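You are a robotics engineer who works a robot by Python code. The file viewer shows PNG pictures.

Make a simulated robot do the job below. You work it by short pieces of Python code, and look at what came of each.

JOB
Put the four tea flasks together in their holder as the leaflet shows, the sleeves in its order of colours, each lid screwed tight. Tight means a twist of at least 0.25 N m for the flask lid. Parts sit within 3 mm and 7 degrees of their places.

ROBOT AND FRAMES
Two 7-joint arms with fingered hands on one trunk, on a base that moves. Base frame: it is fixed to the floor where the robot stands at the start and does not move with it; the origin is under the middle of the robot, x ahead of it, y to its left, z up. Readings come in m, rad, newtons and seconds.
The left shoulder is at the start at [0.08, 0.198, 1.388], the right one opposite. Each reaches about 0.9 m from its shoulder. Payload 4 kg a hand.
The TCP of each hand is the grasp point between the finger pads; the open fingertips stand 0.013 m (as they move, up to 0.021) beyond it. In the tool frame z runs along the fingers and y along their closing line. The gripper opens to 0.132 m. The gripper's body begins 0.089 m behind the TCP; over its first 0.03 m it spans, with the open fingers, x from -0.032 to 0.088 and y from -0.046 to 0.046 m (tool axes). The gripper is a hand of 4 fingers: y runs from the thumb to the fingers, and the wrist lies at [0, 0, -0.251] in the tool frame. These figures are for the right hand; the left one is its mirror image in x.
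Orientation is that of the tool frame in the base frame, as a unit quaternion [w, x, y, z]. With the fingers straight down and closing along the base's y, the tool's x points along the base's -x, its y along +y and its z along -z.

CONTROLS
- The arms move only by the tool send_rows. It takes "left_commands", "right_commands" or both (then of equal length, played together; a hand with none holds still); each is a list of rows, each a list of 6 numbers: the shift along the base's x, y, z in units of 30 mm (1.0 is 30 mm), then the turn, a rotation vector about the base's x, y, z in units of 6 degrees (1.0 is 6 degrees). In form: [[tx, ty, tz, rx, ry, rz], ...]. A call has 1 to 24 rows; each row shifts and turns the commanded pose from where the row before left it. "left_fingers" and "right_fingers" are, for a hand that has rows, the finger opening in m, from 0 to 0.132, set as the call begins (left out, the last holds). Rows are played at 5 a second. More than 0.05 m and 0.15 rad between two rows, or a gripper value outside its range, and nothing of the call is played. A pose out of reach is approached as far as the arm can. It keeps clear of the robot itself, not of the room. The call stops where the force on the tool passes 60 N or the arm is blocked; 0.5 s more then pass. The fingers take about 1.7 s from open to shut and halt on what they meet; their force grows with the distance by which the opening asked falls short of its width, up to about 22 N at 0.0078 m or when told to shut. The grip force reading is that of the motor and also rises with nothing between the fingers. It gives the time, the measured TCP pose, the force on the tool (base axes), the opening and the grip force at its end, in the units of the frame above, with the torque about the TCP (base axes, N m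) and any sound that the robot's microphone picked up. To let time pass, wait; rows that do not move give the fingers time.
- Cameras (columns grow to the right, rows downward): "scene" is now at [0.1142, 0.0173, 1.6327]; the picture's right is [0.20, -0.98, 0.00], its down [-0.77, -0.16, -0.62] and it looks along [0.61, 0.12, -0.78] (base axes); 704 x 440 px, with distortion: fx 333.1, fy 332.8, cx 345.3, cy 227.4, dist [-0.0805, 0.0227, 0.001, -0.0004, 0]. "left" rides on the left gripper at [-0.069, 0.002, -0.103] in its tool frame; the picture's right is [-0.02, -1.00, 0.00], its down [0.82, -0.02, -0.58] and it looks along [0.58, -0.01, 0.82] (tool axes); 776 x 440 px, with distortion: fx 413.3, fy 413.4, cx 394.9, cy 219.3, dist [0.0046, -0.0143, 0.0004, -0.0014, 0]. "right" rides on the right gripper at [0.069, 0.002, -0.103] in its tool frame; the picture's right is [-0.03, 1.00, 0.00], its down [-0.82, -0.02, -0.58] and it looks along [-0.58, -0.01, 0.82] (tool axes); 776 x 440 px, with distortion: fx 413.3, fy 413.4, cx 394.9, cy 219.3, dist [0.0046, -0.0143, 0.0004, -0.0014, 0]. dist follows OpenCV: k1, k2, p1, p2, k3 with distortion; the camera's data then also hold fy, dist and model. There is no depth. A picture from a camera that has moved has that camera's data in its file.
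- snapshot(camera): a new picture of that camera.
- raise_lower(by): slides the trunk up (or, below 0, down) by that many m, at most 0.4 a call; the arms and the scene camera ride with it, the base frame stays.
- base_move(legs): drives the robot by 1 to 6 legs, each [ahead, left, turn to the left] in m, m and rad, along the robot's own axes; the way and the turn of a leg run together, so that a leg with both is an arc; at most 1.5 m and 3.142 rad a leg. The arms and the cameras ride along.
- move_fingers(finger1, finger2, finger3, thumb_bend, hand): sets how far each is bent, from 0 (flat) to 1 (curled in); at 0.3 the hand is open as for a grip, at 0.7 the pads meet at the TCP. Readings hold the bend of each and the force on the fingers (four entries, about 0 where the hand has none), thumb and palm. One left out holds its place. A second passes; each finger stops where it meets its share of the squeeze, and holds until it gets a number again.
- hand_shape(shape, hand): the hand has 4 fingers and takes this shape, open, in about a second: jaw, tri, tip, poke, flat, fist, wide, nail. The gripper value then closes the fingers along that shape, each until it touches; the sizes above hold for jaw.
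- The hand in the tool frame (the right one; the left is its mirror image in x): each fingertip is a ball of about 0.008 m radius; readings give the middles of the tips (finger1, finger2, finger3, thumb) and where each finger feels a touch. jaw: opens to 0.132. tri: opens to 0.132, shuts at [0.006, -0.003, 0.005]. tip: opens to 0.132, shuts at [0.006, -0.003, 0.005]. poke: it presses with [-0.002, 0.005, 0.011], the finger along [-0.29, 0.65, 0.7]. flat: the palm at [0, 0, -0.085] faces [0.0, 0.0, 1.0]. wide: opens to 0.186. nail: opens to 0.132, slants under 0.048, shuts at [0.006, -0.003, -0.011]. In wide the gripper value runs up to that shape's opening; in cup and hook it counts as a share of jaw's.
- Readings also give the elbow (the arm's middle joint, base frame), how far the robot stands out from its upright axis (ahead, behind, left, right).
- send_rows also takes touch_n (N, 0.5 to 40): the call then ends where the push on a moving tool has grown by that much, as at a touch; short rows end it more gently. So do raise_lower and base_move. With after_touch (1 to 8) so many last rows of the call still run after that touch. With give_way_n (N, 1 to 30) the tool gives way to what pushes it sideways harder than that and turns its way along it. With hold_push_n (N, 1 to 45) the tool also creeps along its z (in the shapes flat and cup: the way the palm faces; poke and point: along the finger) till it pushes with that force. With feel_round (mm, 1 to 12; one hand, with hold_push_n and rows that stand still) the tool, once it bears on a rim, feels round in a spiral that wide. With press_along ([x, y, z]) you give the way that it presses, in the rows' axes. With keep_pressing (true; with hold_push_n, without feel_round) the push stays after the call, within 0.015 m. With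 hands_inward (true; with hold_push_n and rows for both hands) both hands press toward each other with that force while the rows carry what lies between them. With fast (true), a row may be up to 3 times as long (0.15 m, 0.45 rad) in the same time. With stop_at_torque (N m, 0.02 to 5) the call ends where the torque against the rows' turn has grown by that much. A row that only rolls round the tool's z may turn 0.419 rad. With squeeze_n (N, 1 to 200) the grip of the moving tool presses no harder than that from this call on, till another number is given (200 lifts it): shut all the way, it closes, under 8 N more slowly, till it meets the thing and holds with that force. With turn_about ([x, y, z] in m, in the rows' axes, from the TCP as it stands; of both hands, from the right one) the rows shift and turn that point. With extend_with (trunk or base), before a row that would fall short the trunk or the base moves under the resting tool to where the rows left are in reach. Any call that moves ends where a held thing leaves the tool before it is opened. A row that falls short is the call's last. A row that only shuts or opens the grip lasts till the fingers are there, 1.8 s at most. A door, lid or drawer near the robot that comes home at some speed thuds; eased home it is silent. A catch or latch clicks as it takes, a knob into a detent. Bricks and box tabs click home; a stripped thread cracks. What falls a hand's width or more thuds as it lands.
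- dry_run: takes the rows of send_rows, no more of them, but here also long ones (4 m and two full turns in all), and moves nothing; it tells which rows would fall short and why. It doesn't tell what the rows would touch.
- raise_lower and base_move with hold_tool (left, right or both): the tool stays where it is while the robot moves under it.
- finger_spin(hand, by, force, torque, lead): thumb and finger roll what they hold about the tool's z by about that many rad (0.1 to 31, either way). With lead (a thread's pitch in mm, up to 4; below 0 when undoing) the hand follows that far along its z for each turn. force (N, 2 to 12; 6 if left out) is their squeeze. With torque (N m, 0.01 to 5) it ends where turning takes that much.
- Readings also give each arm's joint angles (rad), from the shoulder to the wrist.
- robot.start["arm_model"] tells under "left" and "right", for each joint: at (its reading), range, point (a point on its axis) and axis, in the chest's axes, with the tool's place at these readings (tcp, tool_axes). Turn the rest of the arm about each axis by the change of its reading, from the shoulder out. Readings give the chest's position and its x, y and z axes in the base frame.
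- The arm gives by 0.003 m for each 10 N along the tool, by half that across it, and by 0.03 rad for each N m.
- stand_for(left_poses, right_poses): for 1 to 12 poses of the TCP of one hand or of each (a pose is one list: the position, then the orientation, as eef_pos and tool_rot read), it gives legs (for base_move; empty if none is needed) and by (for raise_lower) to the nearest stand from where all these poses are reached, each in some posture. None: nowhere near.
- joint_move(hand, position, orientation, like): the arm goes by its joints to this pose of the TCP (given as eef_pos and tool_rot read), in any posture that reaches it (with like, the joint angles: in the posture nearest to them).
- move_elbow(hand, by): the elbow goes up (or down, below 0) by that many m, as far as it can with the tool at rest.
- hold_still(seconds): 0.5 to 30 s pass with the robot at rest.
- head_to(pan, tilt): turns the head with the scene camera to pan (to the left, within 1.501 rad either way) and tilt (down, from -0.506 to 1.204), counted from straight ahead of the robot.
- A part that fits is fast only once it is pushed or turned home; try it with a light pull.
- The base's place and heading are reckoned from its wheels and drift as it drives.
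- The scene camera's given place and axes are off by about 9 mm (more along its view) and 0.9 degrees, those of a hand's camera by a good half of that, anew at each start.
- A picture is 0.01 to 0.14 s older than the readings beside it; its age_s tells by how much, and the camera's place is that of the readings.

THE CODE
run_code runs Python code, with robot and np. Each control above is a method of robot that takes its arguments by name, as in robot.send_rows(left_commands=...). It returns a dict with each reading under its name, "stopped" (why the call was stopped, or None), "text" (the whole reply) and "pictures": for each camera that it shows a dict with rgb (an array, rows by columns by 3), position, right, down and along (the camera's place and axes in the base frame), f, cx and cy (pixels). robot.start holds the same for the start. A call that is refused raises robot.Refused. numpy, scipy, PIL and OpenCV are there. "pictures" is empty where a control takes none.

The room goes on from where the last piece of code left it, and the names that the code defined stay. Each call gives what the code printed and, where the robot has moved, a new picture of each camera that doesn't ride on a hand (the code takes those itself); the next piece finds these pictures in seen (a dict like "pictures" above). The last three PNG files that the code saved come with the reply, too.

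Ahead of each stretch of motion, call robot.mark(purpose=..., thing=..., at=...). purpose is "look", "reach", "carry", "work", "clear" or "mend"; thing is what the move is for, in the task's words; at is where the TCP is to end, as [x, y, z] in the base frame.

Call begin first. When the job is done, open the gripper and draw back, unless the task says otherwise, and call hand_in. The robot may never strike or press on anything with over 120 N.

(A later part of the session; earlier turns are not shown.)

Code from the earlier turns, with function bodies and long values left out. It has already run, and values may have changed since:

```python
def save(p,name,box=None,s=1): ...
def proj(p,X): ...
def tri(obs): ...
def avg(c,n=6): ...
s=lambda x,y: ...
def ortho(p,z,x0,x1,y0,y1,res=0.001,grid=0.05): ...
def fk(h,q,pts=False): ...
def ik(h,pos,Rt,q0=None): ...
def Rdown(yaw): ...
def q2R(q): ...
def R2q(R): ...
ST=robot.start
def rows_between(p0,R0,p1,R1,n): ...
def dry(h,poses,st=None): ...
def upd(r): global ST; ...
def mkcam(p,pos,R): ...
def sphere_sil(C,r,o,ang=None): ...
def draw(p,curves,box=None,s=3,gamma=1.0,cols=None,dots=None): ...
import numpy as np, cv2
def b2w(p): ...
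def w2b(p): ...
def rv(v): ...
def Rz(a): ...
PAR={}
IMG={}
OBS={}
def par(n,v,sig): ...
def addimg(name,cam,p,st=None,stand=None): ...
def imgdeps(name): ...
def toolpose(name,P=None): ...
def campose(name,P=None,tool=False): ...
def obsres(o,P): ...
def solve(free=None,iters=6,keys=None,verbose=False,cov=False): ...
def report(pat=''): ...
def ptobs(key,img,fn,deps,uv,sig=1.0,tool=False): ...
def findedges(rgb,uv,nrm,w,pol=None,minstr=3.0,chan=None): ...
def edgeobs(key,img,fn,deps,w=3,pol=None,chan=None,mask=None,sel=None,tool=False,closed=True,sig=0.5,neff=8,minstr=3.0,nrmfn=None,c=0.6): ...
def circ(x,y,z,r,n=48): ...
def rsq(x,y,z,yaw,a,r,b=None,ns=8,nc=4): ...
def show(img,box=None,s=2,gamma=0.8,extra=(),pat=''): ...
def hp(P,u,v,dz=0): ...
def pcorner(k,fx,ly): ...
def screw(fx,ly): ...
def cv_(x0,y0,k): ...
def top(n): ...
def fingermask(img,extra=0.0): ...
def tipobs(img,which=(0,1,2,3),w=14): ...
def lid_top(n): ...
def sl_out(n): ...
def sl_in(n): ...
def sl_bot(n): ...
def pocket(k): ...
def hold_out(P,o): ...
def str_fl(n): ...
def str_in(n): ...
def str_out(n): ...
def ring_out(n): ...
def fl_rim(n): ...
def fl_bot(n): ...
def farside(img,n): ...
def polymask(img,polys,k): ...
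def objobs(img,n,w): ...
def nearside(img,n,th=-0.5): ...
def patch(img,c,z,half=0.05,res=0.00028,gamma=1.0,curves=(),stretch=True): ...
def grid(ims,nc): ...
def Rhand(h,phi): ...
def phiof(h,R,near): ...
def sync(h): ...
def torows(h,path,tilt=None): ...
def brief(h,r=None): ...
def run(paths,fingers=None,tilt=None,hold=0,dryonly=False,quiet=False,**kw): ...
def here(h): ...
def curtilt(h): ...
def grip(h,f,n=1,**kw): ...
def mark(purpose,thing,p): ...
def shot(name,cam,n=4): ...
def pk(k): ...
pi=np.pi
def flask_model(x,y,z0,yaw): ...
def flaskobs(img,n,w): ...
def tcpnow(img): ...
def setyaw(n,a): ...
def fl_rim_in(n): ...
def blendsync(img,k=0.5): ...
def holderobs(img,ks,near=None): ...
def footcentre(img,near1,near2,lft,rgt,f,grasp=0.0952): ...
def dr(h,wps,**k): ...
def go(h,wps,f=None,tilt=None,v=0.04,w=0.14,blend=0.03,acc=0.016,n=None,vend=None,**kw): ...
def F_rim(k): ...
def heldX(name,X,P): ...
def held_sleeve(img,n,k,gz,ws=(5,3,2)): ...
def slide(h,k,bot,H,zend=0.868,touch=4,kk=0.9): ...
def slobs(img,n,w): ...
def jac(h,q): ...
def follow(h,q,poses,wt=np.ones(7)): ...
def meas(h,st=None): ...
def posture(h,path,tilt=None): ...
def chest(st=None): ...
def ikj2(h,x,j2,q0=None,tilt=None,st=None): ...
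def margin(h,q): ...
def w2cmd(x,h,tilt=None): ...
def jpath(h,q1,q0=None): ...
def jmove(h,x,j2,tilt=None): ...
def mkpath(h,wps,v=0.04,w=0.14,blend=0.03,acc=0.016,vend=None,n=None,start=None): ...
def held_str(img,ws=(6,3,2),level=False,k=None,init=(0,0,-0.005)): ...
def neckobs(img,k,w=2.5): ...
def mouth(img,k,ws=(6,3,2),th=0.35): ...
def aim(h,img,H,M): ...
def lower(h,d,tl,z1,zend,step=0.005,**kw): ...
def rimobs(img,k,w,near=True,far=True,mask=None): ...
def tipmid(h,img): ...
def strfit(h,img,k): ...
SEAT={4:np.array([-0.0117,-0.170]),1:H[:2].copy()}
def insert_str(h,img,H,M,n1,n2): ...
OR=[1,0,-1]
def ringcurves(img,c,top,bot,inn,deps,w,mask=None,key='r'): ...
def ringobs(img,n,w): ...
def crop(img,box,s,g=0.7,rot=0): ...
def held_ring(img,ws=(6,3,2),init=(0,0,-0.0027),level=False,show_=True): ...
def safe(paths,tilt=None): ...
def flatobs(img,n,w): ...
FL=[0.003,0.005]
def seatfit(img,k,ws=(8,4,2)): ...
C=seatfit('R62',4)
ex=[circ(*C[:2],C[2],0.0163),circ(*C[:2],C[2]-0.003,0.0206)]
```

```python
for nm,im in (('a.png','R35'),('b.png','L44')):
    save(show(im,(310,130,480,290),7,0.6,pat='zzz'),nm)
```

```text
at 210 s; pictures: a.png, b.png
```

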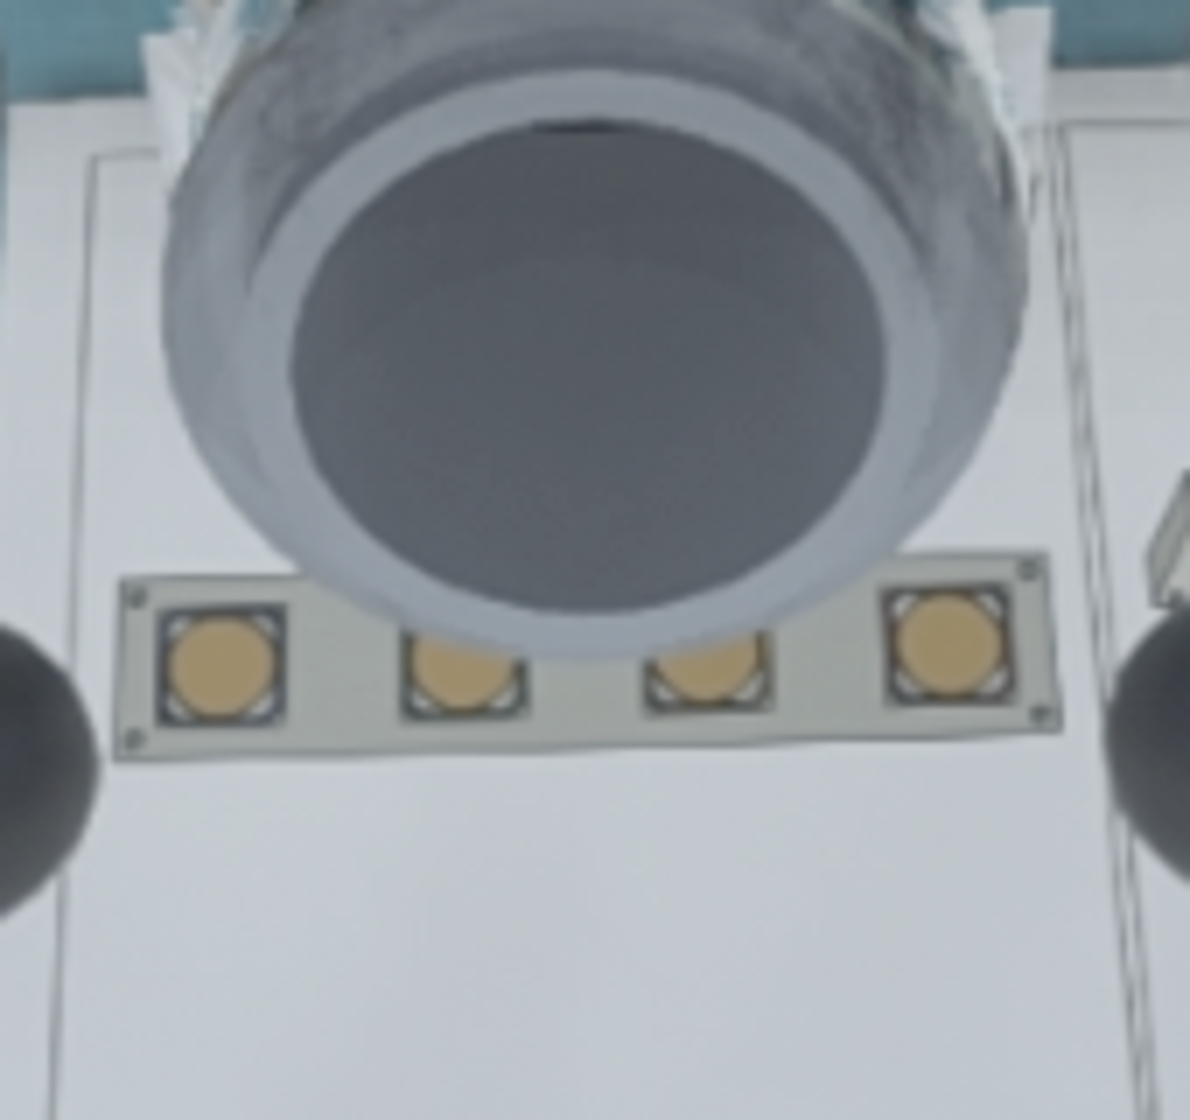

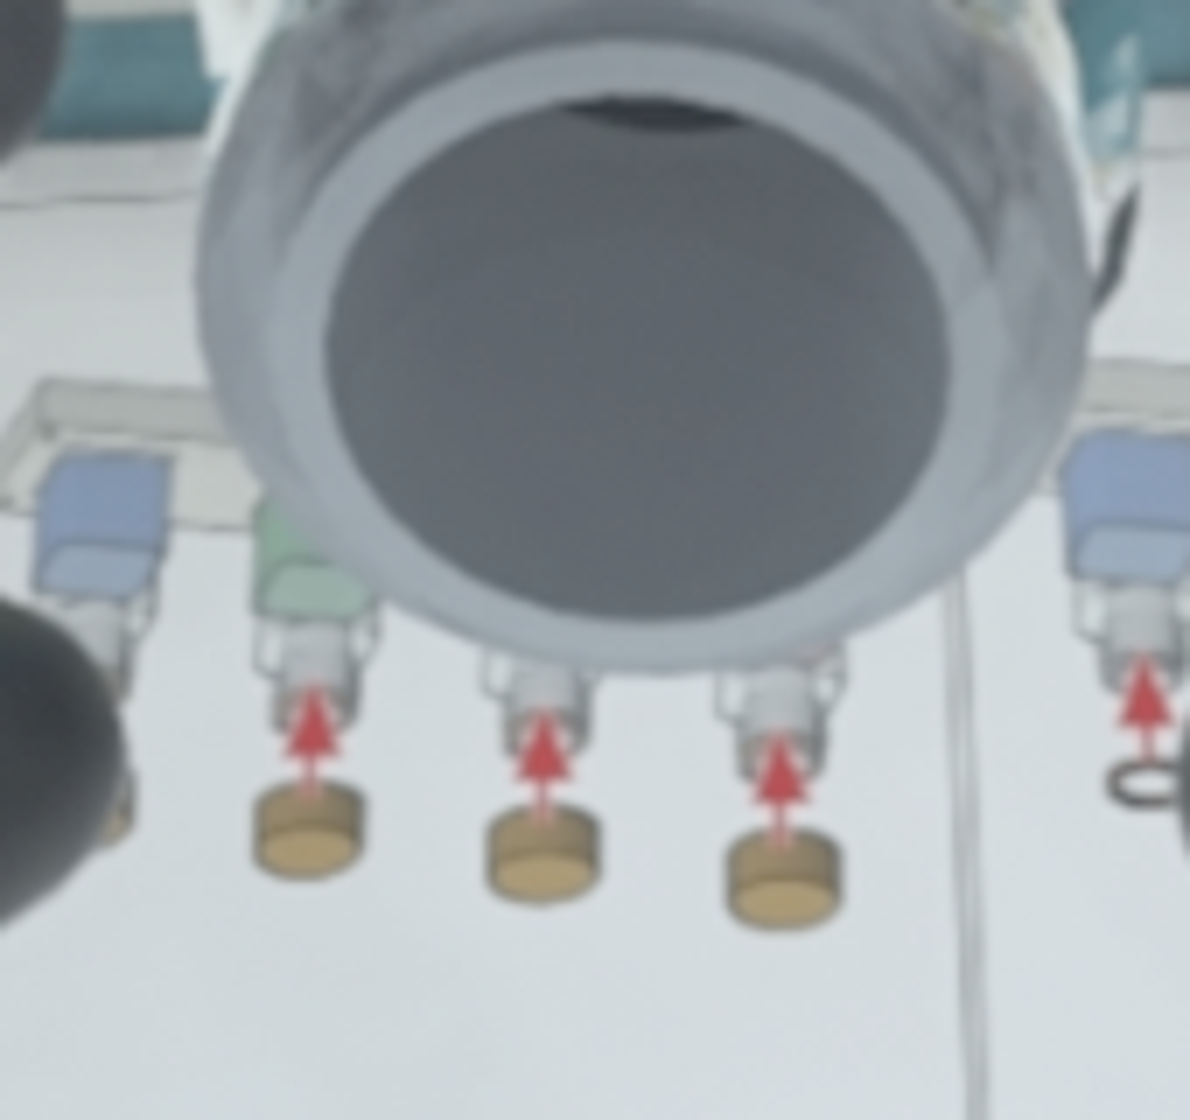

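```python
par('SH',[0.0138,0.0162,0.0205,0.004,0.002],np.array([0.00005,0.001,0.001,0.002,0.001]))
def seatobs(img,k,w,held=False):
    nm='C_'+img
    cam=campose(img); o=np.array(cam['position']); u=o[:2]-PAR[nm][:2]; u/=np.linalg.norm(u)
    cs=lambda X:((X[:,:2]-PAR[nm][:2])@u)/np.linalg.norm(X[:,:2]-PAR[nm][:2],axis=1)
    im=IMG[img]['p']['rgb'].astype(float); org=cv2.dilate(((im[...,0]-im[...,2])>45).astype(np.uint8),np.ones((7,7),np.uint8))>0
    ok=lambda uv:~org[np.clip(np.round(uv[:,1]).astype(int),0,439),np.clip(np.round(uv[:,0]).astype(int),0,775)]
    edgeobs('ci',img,lambda P,o:circ(*P[nm],P['SH'][0],96),[nm,'SH'],w,pol=1,minstr=1.0,sel=lambda X,uv,n:((cs(X)<0)|(not held))&ok(uv),mask=False)
    edgeobs('co',img,lambda P,o:circ(*P[nm],P['SH'][1],96),[nm,'SH'],min(w,3),pol=-1,minstr=1.0,sel=lambda X,uv,n:(cs(X)>0.6)&ok(uv),mask=False)
    edgeobs('cf',img,lambda P,o:circ(*P[nm][:2],P[nm][2]-P['SH'][3],P['SH'][2],96),[nm,'SH'],w,pol=1,minstr=2.0,sel=lambda X,uv,n:(cs(X)<-0.1)&(cs(X)>-0.92)&ok(uv),mask=False)
    if not held: edgeobs('cn',img,lambda P,o:circ(*P[nm][:2],P[nm][2]-P['SH'][3]-P['SH'][4],P['SH'][2],96),[nm,'SH'],min(w,3),pol=1,minstr=2.0,sel=lambda X,uv,n:(cs(X)>0.3)&ok(uv),mask=False)
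    else: OBS.pop(img+':cn',None)
ims={'R35':4,'L39':1,'L44':2,'R49':3}
for im,k in ims.items(): par('C_'+im,[*SEAT[k],0.9640],np.array([.003,.003,.003]))
for w in (6,3,2):
    for im,k in ims.items(): seatobs(im,k,w)
    sd=solve(free=['SH']+['C_'+im for im in ims],iters=4)
print(PAR['SH'],sd['SH'])
for im in ims: print(im,PAR['C_'+im]); report(im+':c')
def seatfit(img,k,ws=(8,4,2)):
    nm='C_'+img; par(nm,[SEAT[k][0],SEAT[k][1],0.9645],np.array([.003,.003,.002]))
    for w in ws: seatobs(img,k,w,True); sd=solve(free=[nm],iters=4)
    print('collar',PAR[nm],sd[nm]); report(img+':c'); return PAR[nm]
C=seatfit('R62',4)
save(show('R62',(300,105,480,280),7,0.6,pat='R62:c'),'a.png')
save(show('R35',(310,105,480,240),7,0.6,pat='R35:c'),'b.png')
```

```text
[0.0138 0.0162 0.0205 0.0043 0.0033] [0.     0.0001 0.0001 0.0002 0.0004]
R35 [-0.0107 -0.1698  0.9644]
R35:ci n=96 med=-0.08 rms=0.14 | R35:co n=28 med=0.00 rms=0.10 | R35:cf n=30 med=0.00 rms=0.40 | R35:cn n=34 med=0.32 rms=1.16 | 
L39 [-0.0117  0.1748  0.9642]
L39:ci n=96 med=0.15 rms=0.20 | L39:co n=28 med=-0.02 rms=0.11 | L39:cn n=36 med=-0.28 rms=0.87 | 
L44 [-0.0122  0.0606  0.964 ]
L44:ci n=96 med=0.00 rms=0.08 | L44:co n=28 med=0.01 rms=0.07 | L44:cf n=28 med=-0.01 rms=0.67 | L44:cn n=38 med=-0.17 rms=1.21 | 
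R49 [-0.0113 -0.0536  0.9655]
R49:ci n=96 med=-0.09 rms=0.13 | R49:co n=28 med=0.02 rms=0.09 | R49:cf n=31 med=0.04 rms=0.65 | R49:cn n=37 med=0.00 rms=0.96 | 
collar [-0.0125 -0.1684  0.9645] [0.0006 0.0001 0.0008]
R62:ci n=35 med=-0.03 rms=0.74 | R62:cf n=20 med=0.04 rms=0.29 |
at 210 s; pictures: a.png, b.png
```

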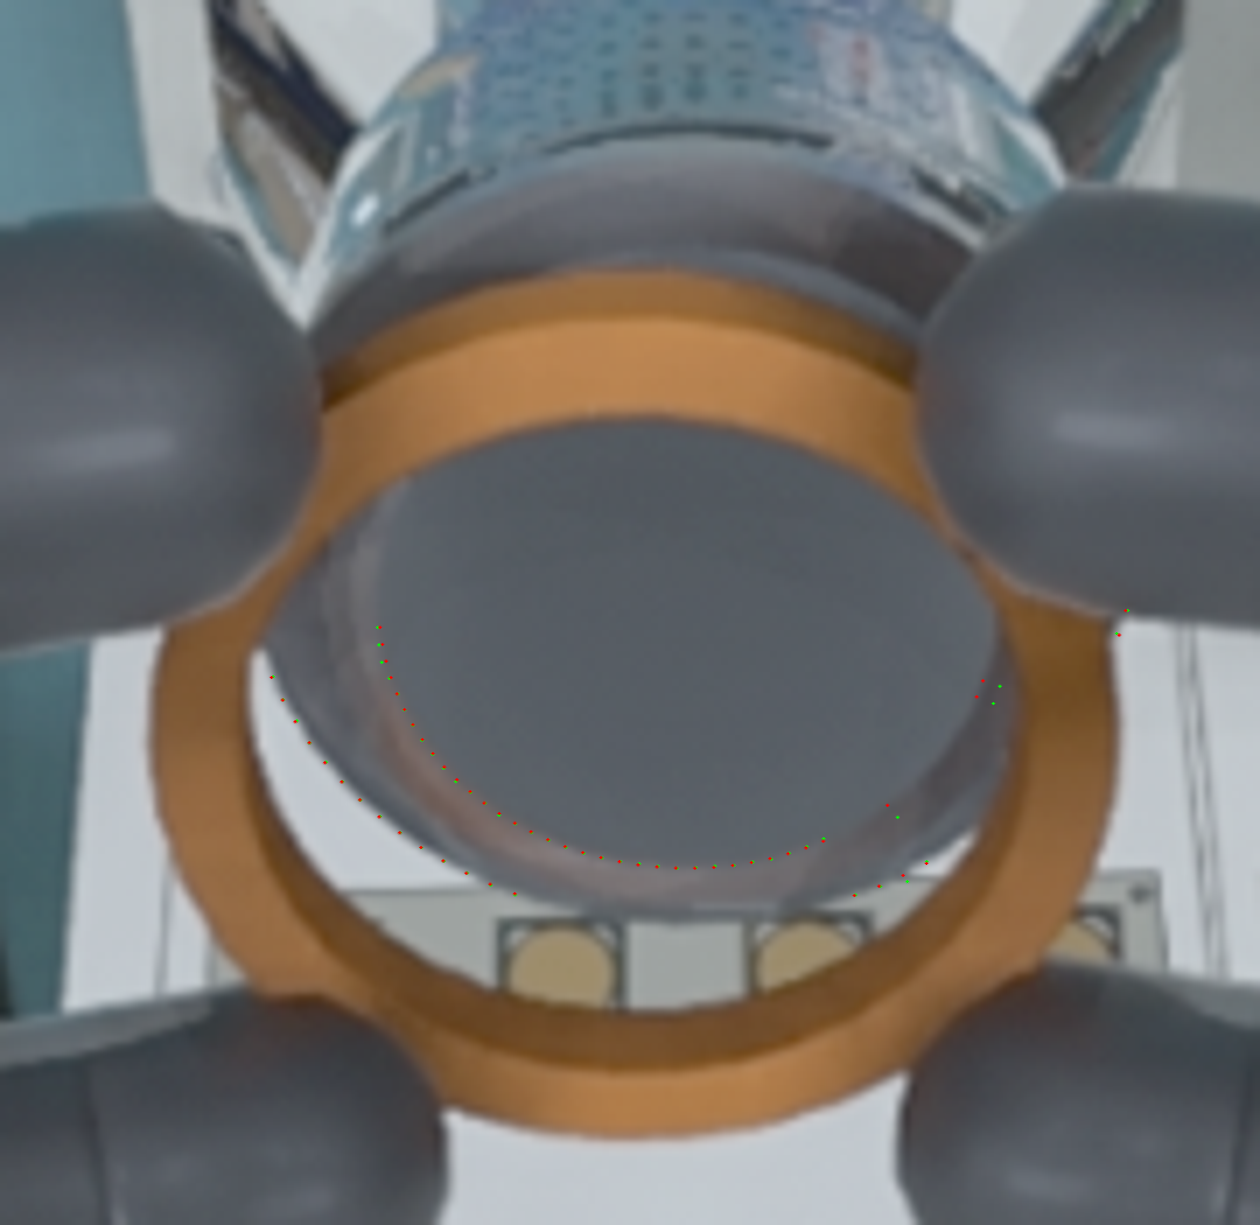

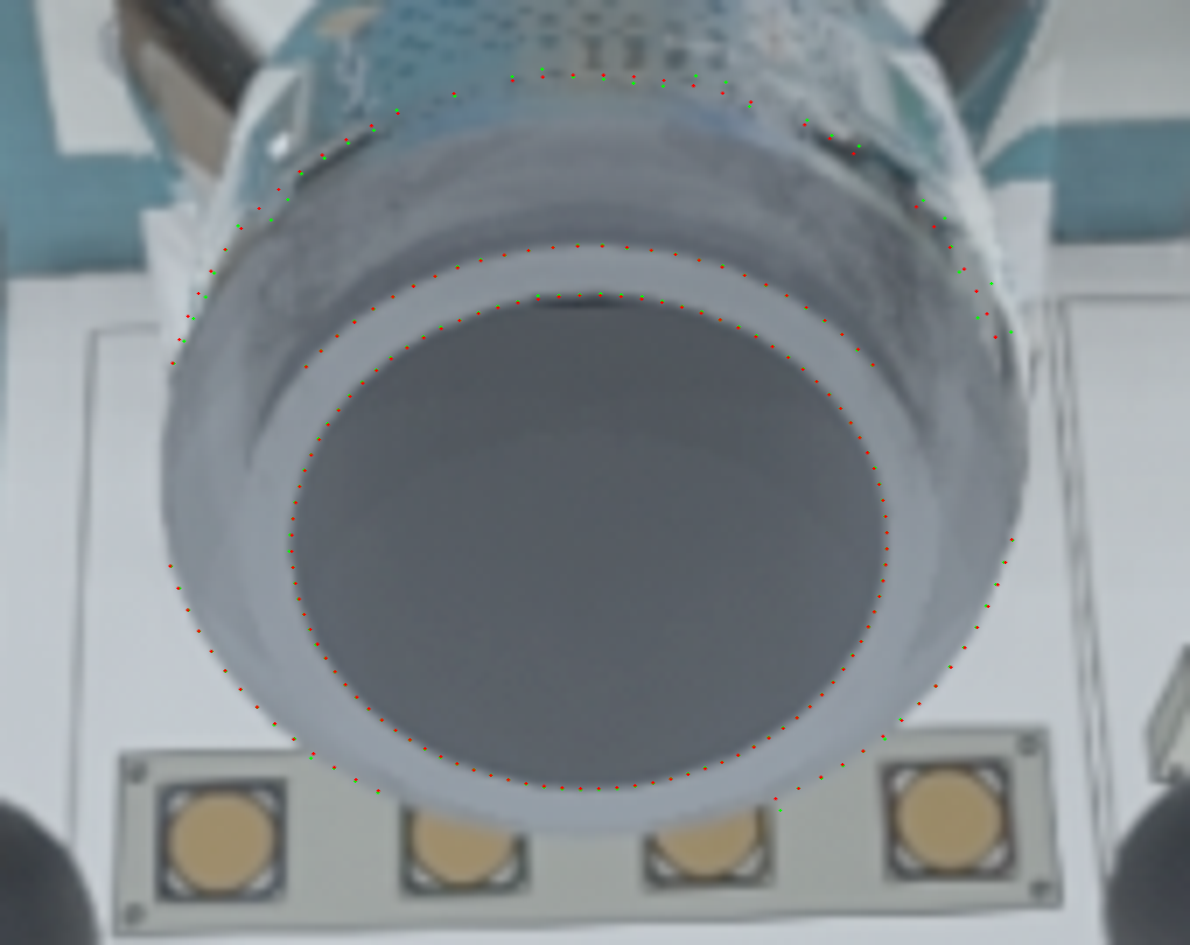

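```python
def seatobs(img,k,w,held=False):
    nm='C_'+img
    cam=campose(img); o=np.array(cam['position']); u=o[:2]-PAR[nm][:2]; u/=np.linalg.norm(u)
    cs=lambda X:((X[:,:2]-PAR[nm][:2])@u)/np.linalg.norm(X[:,:2]-PAR[nm][:2],axis=1)
    im=IMG[img]['p']['rgb'].astype(float); org=cv2.dilate(((im[...,0]-im[...,2])>45).astype(np.uint8),np.ones((5,5),np.uint8))>0
    ok=lambda uv:~org[np.clip(np.round(uv[:,1]).astype(int),0,439),np.clip(np.round(uv[:,0]).astype(int),0,775)]
    edgeobs('ci',img,lambda P,o:circ(*P[nm],P['SH'][0],96),[nm,'SH'],w,pol=None if held else 1,minstr=1.0,sel=lambda X,uv,n:((cs(X)<0.3)|(not held))&ok(uv),mask=False)
    edgeobs('co',img,lambda P,o:circ(*P[nm],P['SH'][1],144),[nm,'SH'],min(w,3),pol=-1,chan=[0,0,1],minstr=1.0,sel=lambda X,uv,n:(cs(X)>0.75)&ok(uv),mask=False)
    edgeobs('cf',img,lambda P,o:circ(*P[nm][:2],P[nm][2]-P['SH'][3],P['SH'][2],96),[nm,'SH'],w,pol=1,minstr=2.0,sel=lambda X,uv,n:(cs(X)<-0.3)&(cs(X)>-0.92)&ok(uv),mask=False)
    OBS.pop(img+':cn',None)
def held_ring(img,ws=(6,3,2),init=(0,0,0.008),level=False):
    t,R=toolpose(img); nm='HR_'+img
    par(nm,[t[0]+init[0],t[1]+init[1],t[2]+init[2],0,0,0],np.array([.003,.003,.003,1e-4]+[1e-4 if level else .08]*2))
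    o=np.array(campose(img)['position'])
    for w in ws:
        c=PAR[nm][:2].copy(); u=o[:2]-c; u/=np.linalg.norm(u); cs=lambda X:((X[:,:2]-c)@u)/np.linalg.norm(X[:,:2]-c,axis=1)
        top=lambda P,o:heldX(nm,circ(0,0,0,P['rg'][1],96),P); inn=lambda P,o:heldX(nm,circ(0,0,0,P['rg'][2],96),P)
        ringcurves(img,c,top,lambda P,o:heldX(nm,circ(0,0,-P['rg'][3],P['rg'][1],96),P),inn,[nm],w,key='hr')
        edgeobs('hrs',img,top,[nm],w,pol=-1,chan=OR,sel=lambda X,uv,n:(cs(X)<0.05)&(cs(X)>-0.4),mask=False)
        edgeobs('hrk',img,lambda P,o:heldX(nm,circ(0,0,-P['rg'][3],P['rg'][2],96),P),[nm],w,pol=1,chan=OR,sel=lambda X,uv,n:(cs(X)<-0.15),mask=False)
        sd=solve(free=[nm],iters=4)
    H=PAR[nm]; print('ring',H,'sd',sd[nm],'rel tcp',H[:3]-t); report(img+':hr'); return H
shot('R63','right'); print(toolpose('R63')[0],meas('right')[0])
for im in ('R62','R63'):
    C=seatfit(im,4); H=held_ring(im); print('offset mm',(C-H[:3]+[0,0,0.0047])*1e3)
save(show('R63',(300,105,480,280),7,0.6,pat='R63:'),'a.png')
```

```text
TCP and camera differ [ 0.0016 -0.0016 -0.0022]
[-0.0119 -0.1695  0.9675] [-0.0102 -0.171   0.9653]
collar [-0.0127 -0.1684  0.9647] [0.0006 0.0001 0.0007]
R62:ci n=53 med=-0.08 rms=0.24 | R62:cf n=19 med=0.05 rms=0.32 | 
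ring [-0.0119 -0.1706  0.9753  0.     -0.0149 -0.023 ] sd [0.0002 0.0001 0.0002 0.0001 0.0084 0.0056] rel tcp [-0.     -0.0011  0.0078]
R62:hrt n=12 med=0.13 rms=0.16 | R62:hrb n=15 med=-0.19 rms=0.18 | R62:hri n=17 med=0.10 rms=0.15 | R62:hrj n=25 med=0.01 rms=0.14 | R62:hrs n=14 med=0.22 rms=0.25 | R62:hrk n=37 med=-0.52 rms=0.62 | 
offset mm [-0.7593  2.1951 -5.8736]
collar [-0.0127 -0.1684  0.9647] [0.0006 0.0001 0.0008]
R63:ci n=53 med=-0.11 rms=0.27 | R63:cf n=19 med=0.06 rms=0.32 | 
ring [-0.0119 -0.1706  0.9753  0.     -0.0153 -0.0233] sd [0.0002 0.0001 0.0003 0.0001 0.0085 0.0056] rel tcp [-0.     -0.0011  0.0077]
R63:hrt n=12 med=0.13 rms=0.16 | R63:hrb n=15 med=-0.18 rms=0.19 | R63:hri n=17 med=0.11 rms=0.14 | R63:hrj n=25 med=0.01 rms=0.14 | R63:hrs n=14 med=0.20 rms=0.24 | R63:hrk n=39 med=-0.53 rms=0.70 | 
offset mm [-0.7941  2.1865 -5.8265]
at 210 s; pictures: a.png
```

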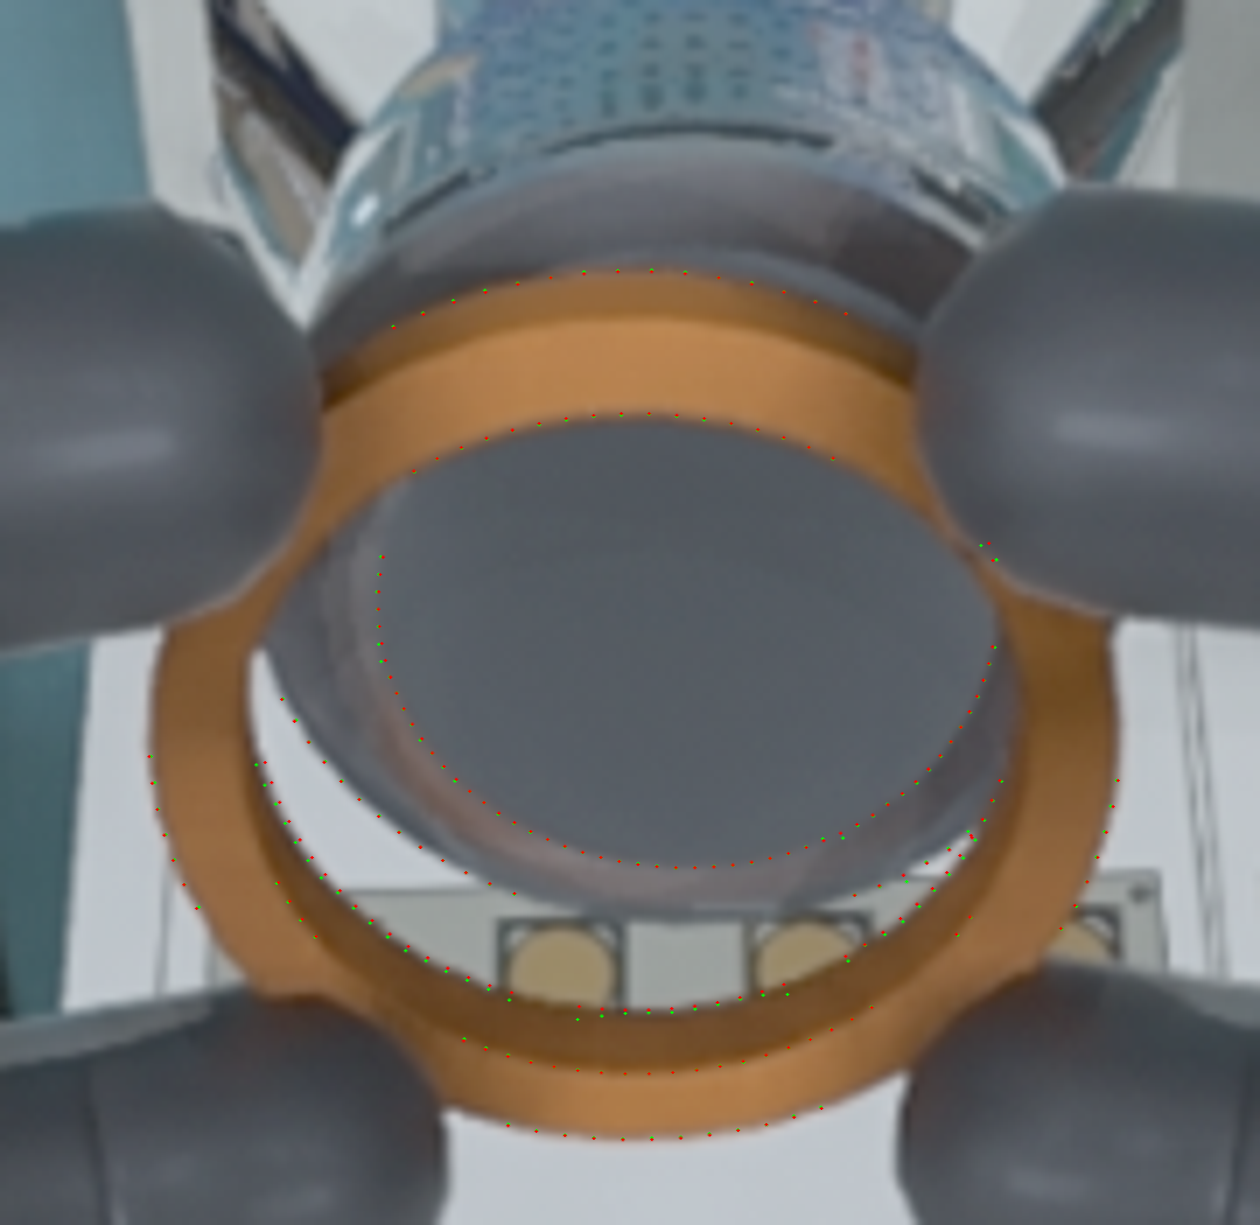

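```python
h0=here('right'); d=(C-H[:3])[:2]
mark('carry','ring for flask 4',(h0[0]+d[0],h0[1]+d[1],h0[2]-0.010))
r=lower('right',d,curtilt('right'),h0[2]-0.002,h0[2]-0.0105,step=0.002,touch_n=3)
def ringlook(img,h,k,box=(300,105,480,280)):
    shot(img,h); print(toolpose(img)[0]); H=held_ring(img); C=seatfit(img,k); print('offset mm',(C-H[:3]+[0,0,0.0047])*1e3)
    save(show(img,box,7,0.6,pat=img+':'),'a.png'); return C,H
C,H=ringlook('R64','right',4)
```

```text
right t=211.8 stop=None pos [-0.0111 -0.1682  0.9577] phi 3.140 err mm [ 1.  -1.5  0.2] rot [-0.004 -0.    -0.002] F [-0.3  0.2  1.7] T [-0.01  0.03 -0.02] gap 0.0215 grip 14.3 ff [14.0, 13.4, 19.0, 0.0, 12.2, 0.0] q [0.047, 0.26, 0.77, 0.848, 2.232, 2.395, 0.618] chestz 1.3703
   >> right_touch: [[0.0147, 0.0134, -0.0047], [-0.0138, 0.0125, -0.0044], [-0.0143, -0.0143, -0.007], [0.0144, -0.0153, -0.0046]]
   >> right joints allow a turn about the tool's z of: [2.618, -3.84]
[-0.0112 -0.1681  0.9579]
ring [-0.0112 -0.1694  0.9653  0.     -0.0015 -0.0219] sd [0.0002 0.0001 0.0003 0.0001 0.0084 0.0056] rel tcp [ 0.     -0.0014  0.0074]
R64:hrt n=11 med=-0.05 rms=0.16 | R64:hrb n=15 med=-0.11 rms=0.16 | R64:hri n=17 med=0.10 rms=0.13 | R64:hrj n=22 med=0.04 rms=0.22 | R64:hrs n=14 med=0.11 rms=0.15 | R64:hrk n=6 med=-0.01 rms=0.51 | 
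collar [-0.0115 -0.1698  0.965 ] [0.0005 0.0001 0.0006]
R64:ci n=57 med=0.01 rms=0.36 | 
offset mm [-0.3176 -0.3544  4.3516]
at 212 s; pictures: scene, a.png
```

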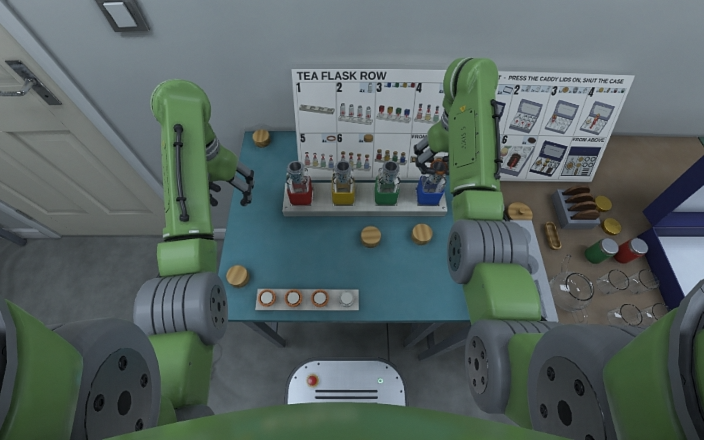

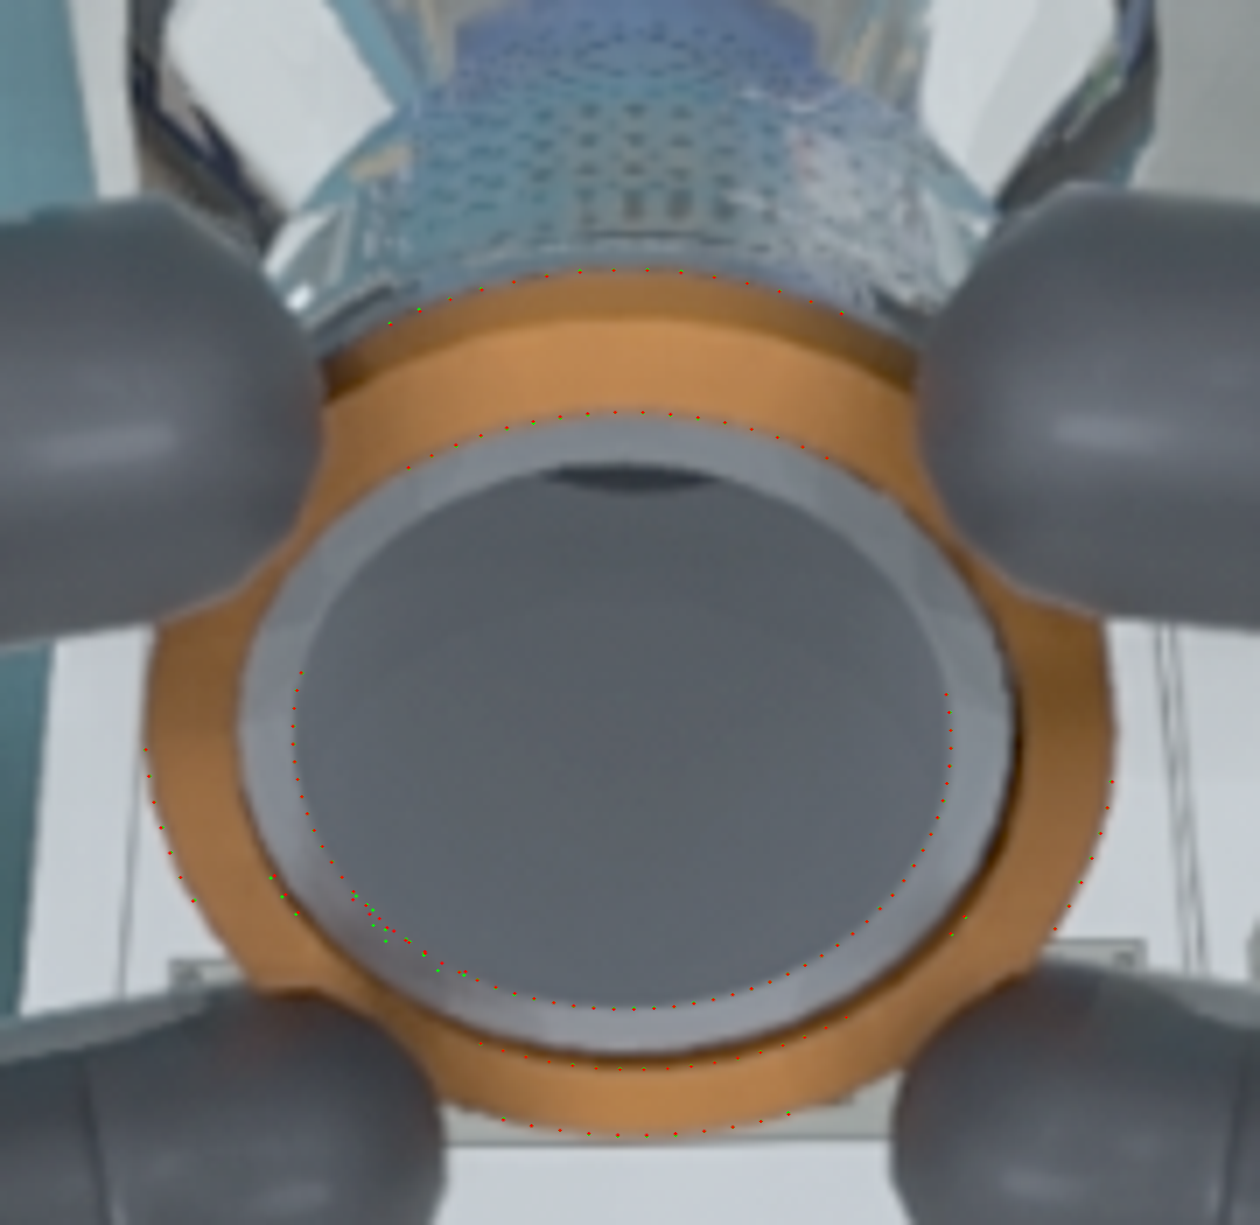

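```python
h0=here('right'); mark('clear','ring for flask 4',h0[:3])
r=grip('right',0.040)
C,H=ringlook('R65','right',4)
x3,y3=PAR['ring3']; ph=pi+1.05
W_=[(h0[0],h0[1],0.995,pi),(h0[0]-0.09,h0[1]+0.07,0.995,pi+0.25),(x3,y3,0.875,ph),(x3,y3,0.838,ph)]
p=mkpath('right',W_,blend=[0.02,0.05,0.025]); print(len(p)); safe({'right':p}); Q,m=posture('right',p); print(m,Q[-1])
```

```text
right t=213.3 stop=None pos [-0.012  -0.1693  0.9568] phi 3.140 err mm [ 0.  -2.6 -0.7] rot [-0.004 -0.    -0.002] F [-0.2  0.3 -0.3] T [ 0.01 -0.01 -0.02] gap 0.0394 grip 0.0 ff [0.0, 0.0, 0.0, 0.0, 0.1, 0.0] q [0.047, 0.258, 0.768, 0.85, 2.234, 2.393, 0.62] chestz 1.3703
   >> left_mean force: [0.08, -0.21, 0.19]
   >> right_mean force: [-0.05, 0.01, 1.14]
   >> right joints allow a turn about the tool's z of: [2.618, -3.84]
[-0.0122 -0.1682  0.9572]
ring [-0.0129 -0.1692  0.9655  0.      0.0045 -0.0103] sd [0.0001 0.0001 0.0002 0.0001 0.0069 0.0065] rel tcp [-0.0007 -0.001   0.0083]
R65:hrt n=43 med=0.05 rms=0.14 | R65:hrb n=38 med=-0.22 rms=0.47 | R65:hri n=42 med=0.16 rms=0.24 | R65:hrj n=39 med=-0.11 rms=0.29 | R65:hrs n=14 med=0.10 rms=0.18 | 
collar [-0.0129 -0.1697  0.9651] [0.0005 0.0001 0.0006]
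R65:ci n=57 med=-0.00 rms=0.07 | 
offset mm [ 0.002  -0.4717  4.2805]
18
0.012052865204128693 [-0.8564 -0.3782  0.7941  1.3201  2.3906  2.1559  0.6269]
at 213 s; pictures: scene, a.png
```

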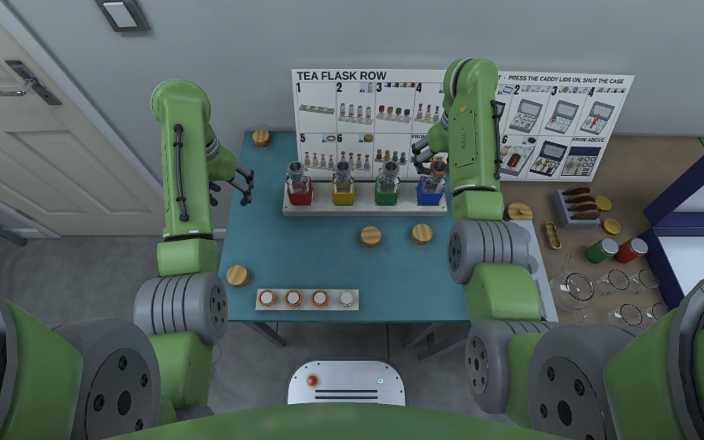

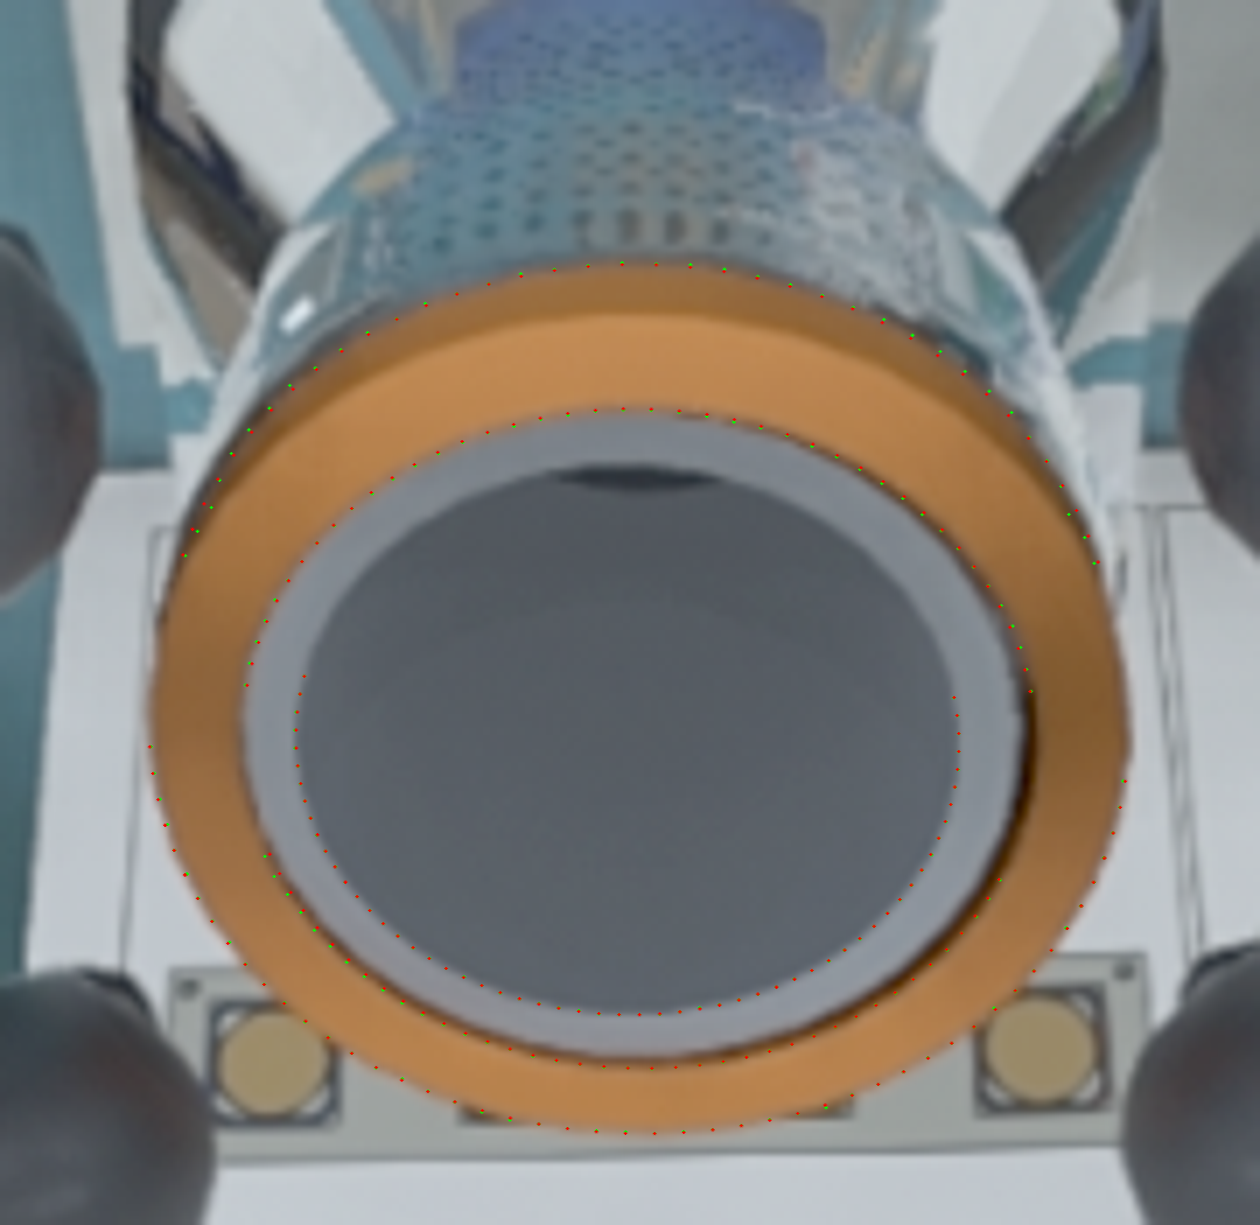

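```python
RING={4:H[:3].copy()}
blendsync('R65',0.6); h0=here('right')
W_=[(h0[0],h0[1],0.995,pi),(h0[0]-0.09,h0[1]+0.07,0.995,pi+0.25),(x3,y3,0.875,ph),(x3,y3,0.832,ph)]
mark('reach','ring for flask 3',(x3,y3,0.812))
r=go('right',W_,blend=[0.02,0.05,0.025])
def preRing(img,h,n):
    shot(img,h); t=toolpose(img)[0]; nm='P_'+img; par(nm,[*PAR[n],0.8205],np.array([.003,.003,.001]))
    for w in (8,4,2):
        ringcurves(img,PAR[nm][:2].copy(),lambda P,o:circ(*P[nm],P['rg'][1]),lambda P,o:circ(*P[nm][:2],P[nm][2]-P['rg'][3],P['rg'][1]),lambda P,o:circ(*P[nm],P['rg'][2]),[nm],w,key='pr',mask=False); sd=solve(free=[nm],iters=4)
    report(img+':'); print('tcp',t,'ring',PAR[nm],sd[nm],'cmd',here(h)); save(show(img,(200,40,600,340),3,0.6,pat=img+':'),'a.png'); return PAR[nm]-t
rel=preRing('R66','right','ring3'); print(rel)
```

```text
tcp [-0.0122 -0.1682  0.9572] dev mm [-0.1 -1.5 -0.3]
right t=217.3 stop=None pos [-0.2913  0.1159  0.8321] phi 4.193 err mm [ 0.7 -0.4  0.1] rot [-0.001  0.002  0.002] F [ 0.   0.  -0.4] T [-0.01 -0.02 -0.02] gap 0.0395 grip 0.1 ff [0.0, 0.0, 0.0, 0.1, 0.0, 0.1] q [-0.852, -0.368, 0.773, 1.309, 2.41, 2.122, 0.639] chestz 1.373
   >> right joints allow a turn about the tool's z of: [2.443, -3.84]
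R66:prt n=22 med=0.06 rms=0.16 | R66:prb n=19 med=-0.07 rms=0.63 | R66:pri n=21 med=0.07 rms=0.17 | R66:prj n=19 med=-0.03 rms=0.09 | 
tcp [-0.2917  0.1166  0.8311] ring [-0.2919  0.1161  0.8205] [0.0001 0.0001 0.0002] cmd [-0.292   0.1163  0.832   4.1916]
[-0.0003 -0.0004 -0.0106]
at 217 s; pictures: scene, a.png
```

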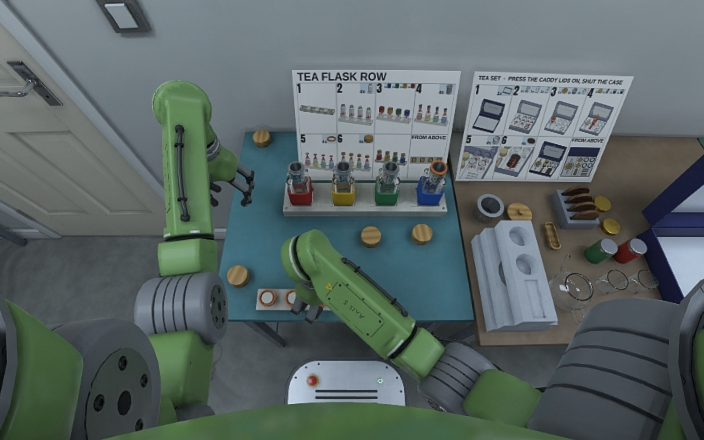

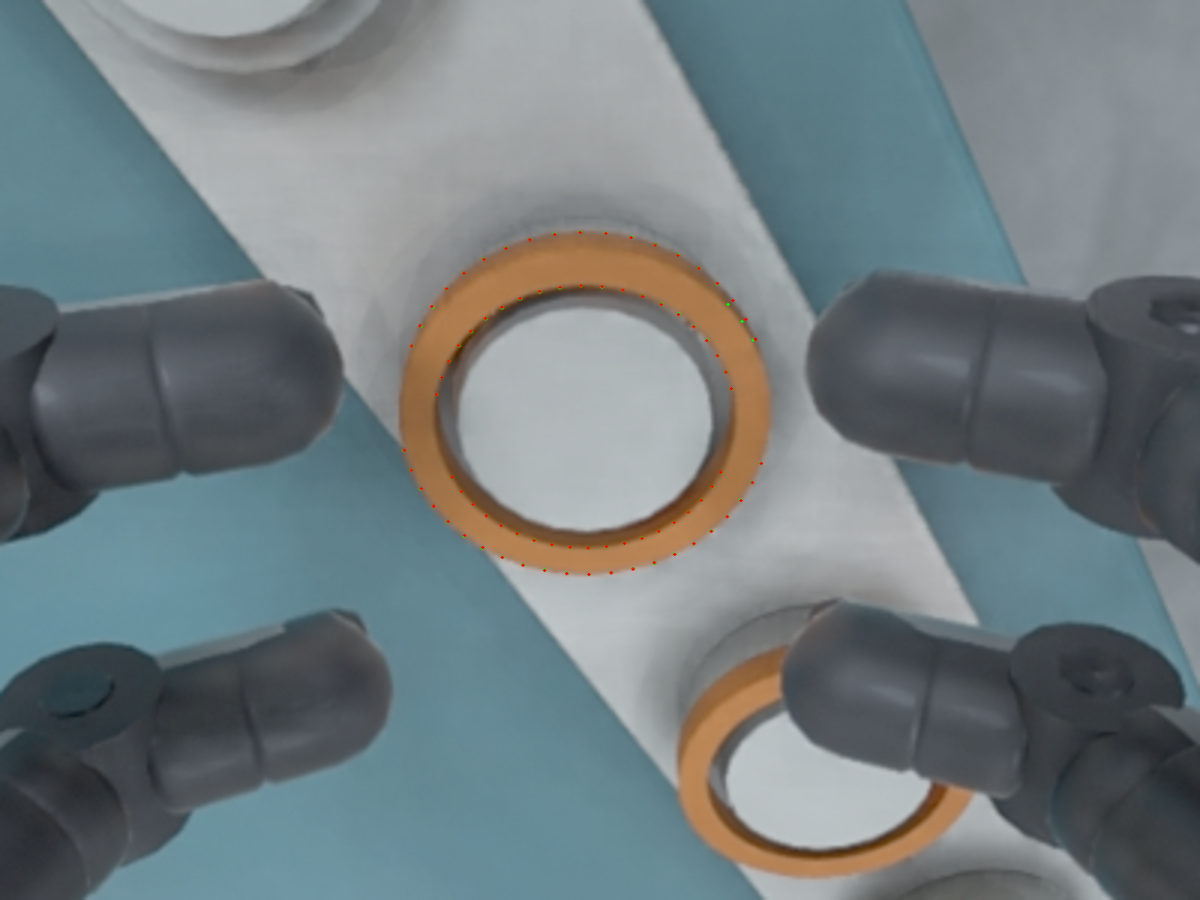

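```python
def takeRing(h,n,rel,i1,i2,zt=0.0086):
    h0=here(h); tg=h0[:3]+rel-[0,0,zt]
    go(h,[(*tg,h0[3])],v=0.012)
    rel=preRing(i1,h,n); d=rel-[0,0,zt]; print('left to go',d)
    h0=here(h)
    if np.abs(d).max()<0.0005: d=d*0
    r=run({h:np.array([np.r_[h0[:3]+d*[0.7,0.7,0.9],h0[3]]]*3)},{h:0.0},squeeze_n=14); print(ST[h+'_fingertips'])
    shot(i2,h); H=held_ring(i2); save(show(i2,(270,90,520,300),5,0.7),'a.png'); return H
H=takeRing('right','ring3',rel,'R67','R68')
```

```text
right t=218.2 stop=None pos [-0.2924  0.1158  0.8119] phi 4.193 err mm [-0.1 -0.1 -0.9] rot [-0.001  0.002  0.002] F [-0.8 -0.2  0.8] T [ 0.03 -0.01  0.02] gap 0.0395 grip 0.1 ff [0.0, 0.1, 0.0, 0.0, 0.0, 0.0] q [-0.85, -0.342, 0.717, 1.29, 2.454, 2.047, 0.681] chestz 1.373
   >> right joints allow a turn about the tool's z of: [2.269, -3.84]
R67:prt n=21 med=-0.06 rms=0.15 | R67:prb n=18 med=-0.10 rms=0.42 | R67:pri n=21 med=0.07 rms=0.16 | R67:prj n=19 med=0.01 rms=0.06 | 
tcp [-0.2917  0.1163  0.8123] ring [-0.2924  0.1162  0.821 ] [0.0001 0.0001 0.0002] cmd [-0.2923  0.1159  0.8128  4.1916]
left to go [-0.0007 -0.0001  0.0001]
right t=220.3 stop=None pos [-0.2926  0.1148  0.8116] phi 4.193 err mm [ 0.2 -1.1 -1.3] rot [0.001 0.003 0.002] F [-2.9 -0.3 -0.5] T [ 0.03  0.01 -0.02] gap 0.019 grip 14.0 ff [16.1, 14.7, 16.7, 0.0, 14.6, 0.0] q [-0.85, -0.349, 0.719, 1.295, 2.454, 2.047, 0.681] chestz 1.3733
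   >> left_mean force: [0.38, 0.41, -0.25]
   >> right_mean force: [-2.92, 0.22, 0.46]
   >> right_touch: [[0.0142, 0.0119, -0.0073], [-0.0148, 0.0135, -0.0068], [-0.0154, -0.0141, -0.008], [0.0142, -0.0137, -0.0083]]
   >> right joints allow a turn about the tool's z of: [2.269, -3.84]
[[0.018, 0.0157, -0.0108], [-0.0179, 0.0166, -0.0113], [-0.0186, -0.0179, -0.0116], [0.0179, -0.0171, -0.0107]]
ring [-0.2914  0.1155  0.8216  0.     -0.0136 -0.0131] sd [0.0001 0.0001 0.0002 0.0001 0.0064 0.0081] rel tcp [ 0.0009 -0.0001  0.0094]
R68:hrt n=11 med=0.01 rms=0.09 | R68:hrb n=11 med=-0.14 rms=0.15 | R68:hri n=12 med=0.11 rms=0.13 | R68:hrj n=15 med=-0.01 rms=0.10 | R68:hrs n=14 med=0.03 rms=0.12 | R68:hrk n=21 med=-0.10 rms=1.00 |
at 220 s; pictures: scene, a.png
```

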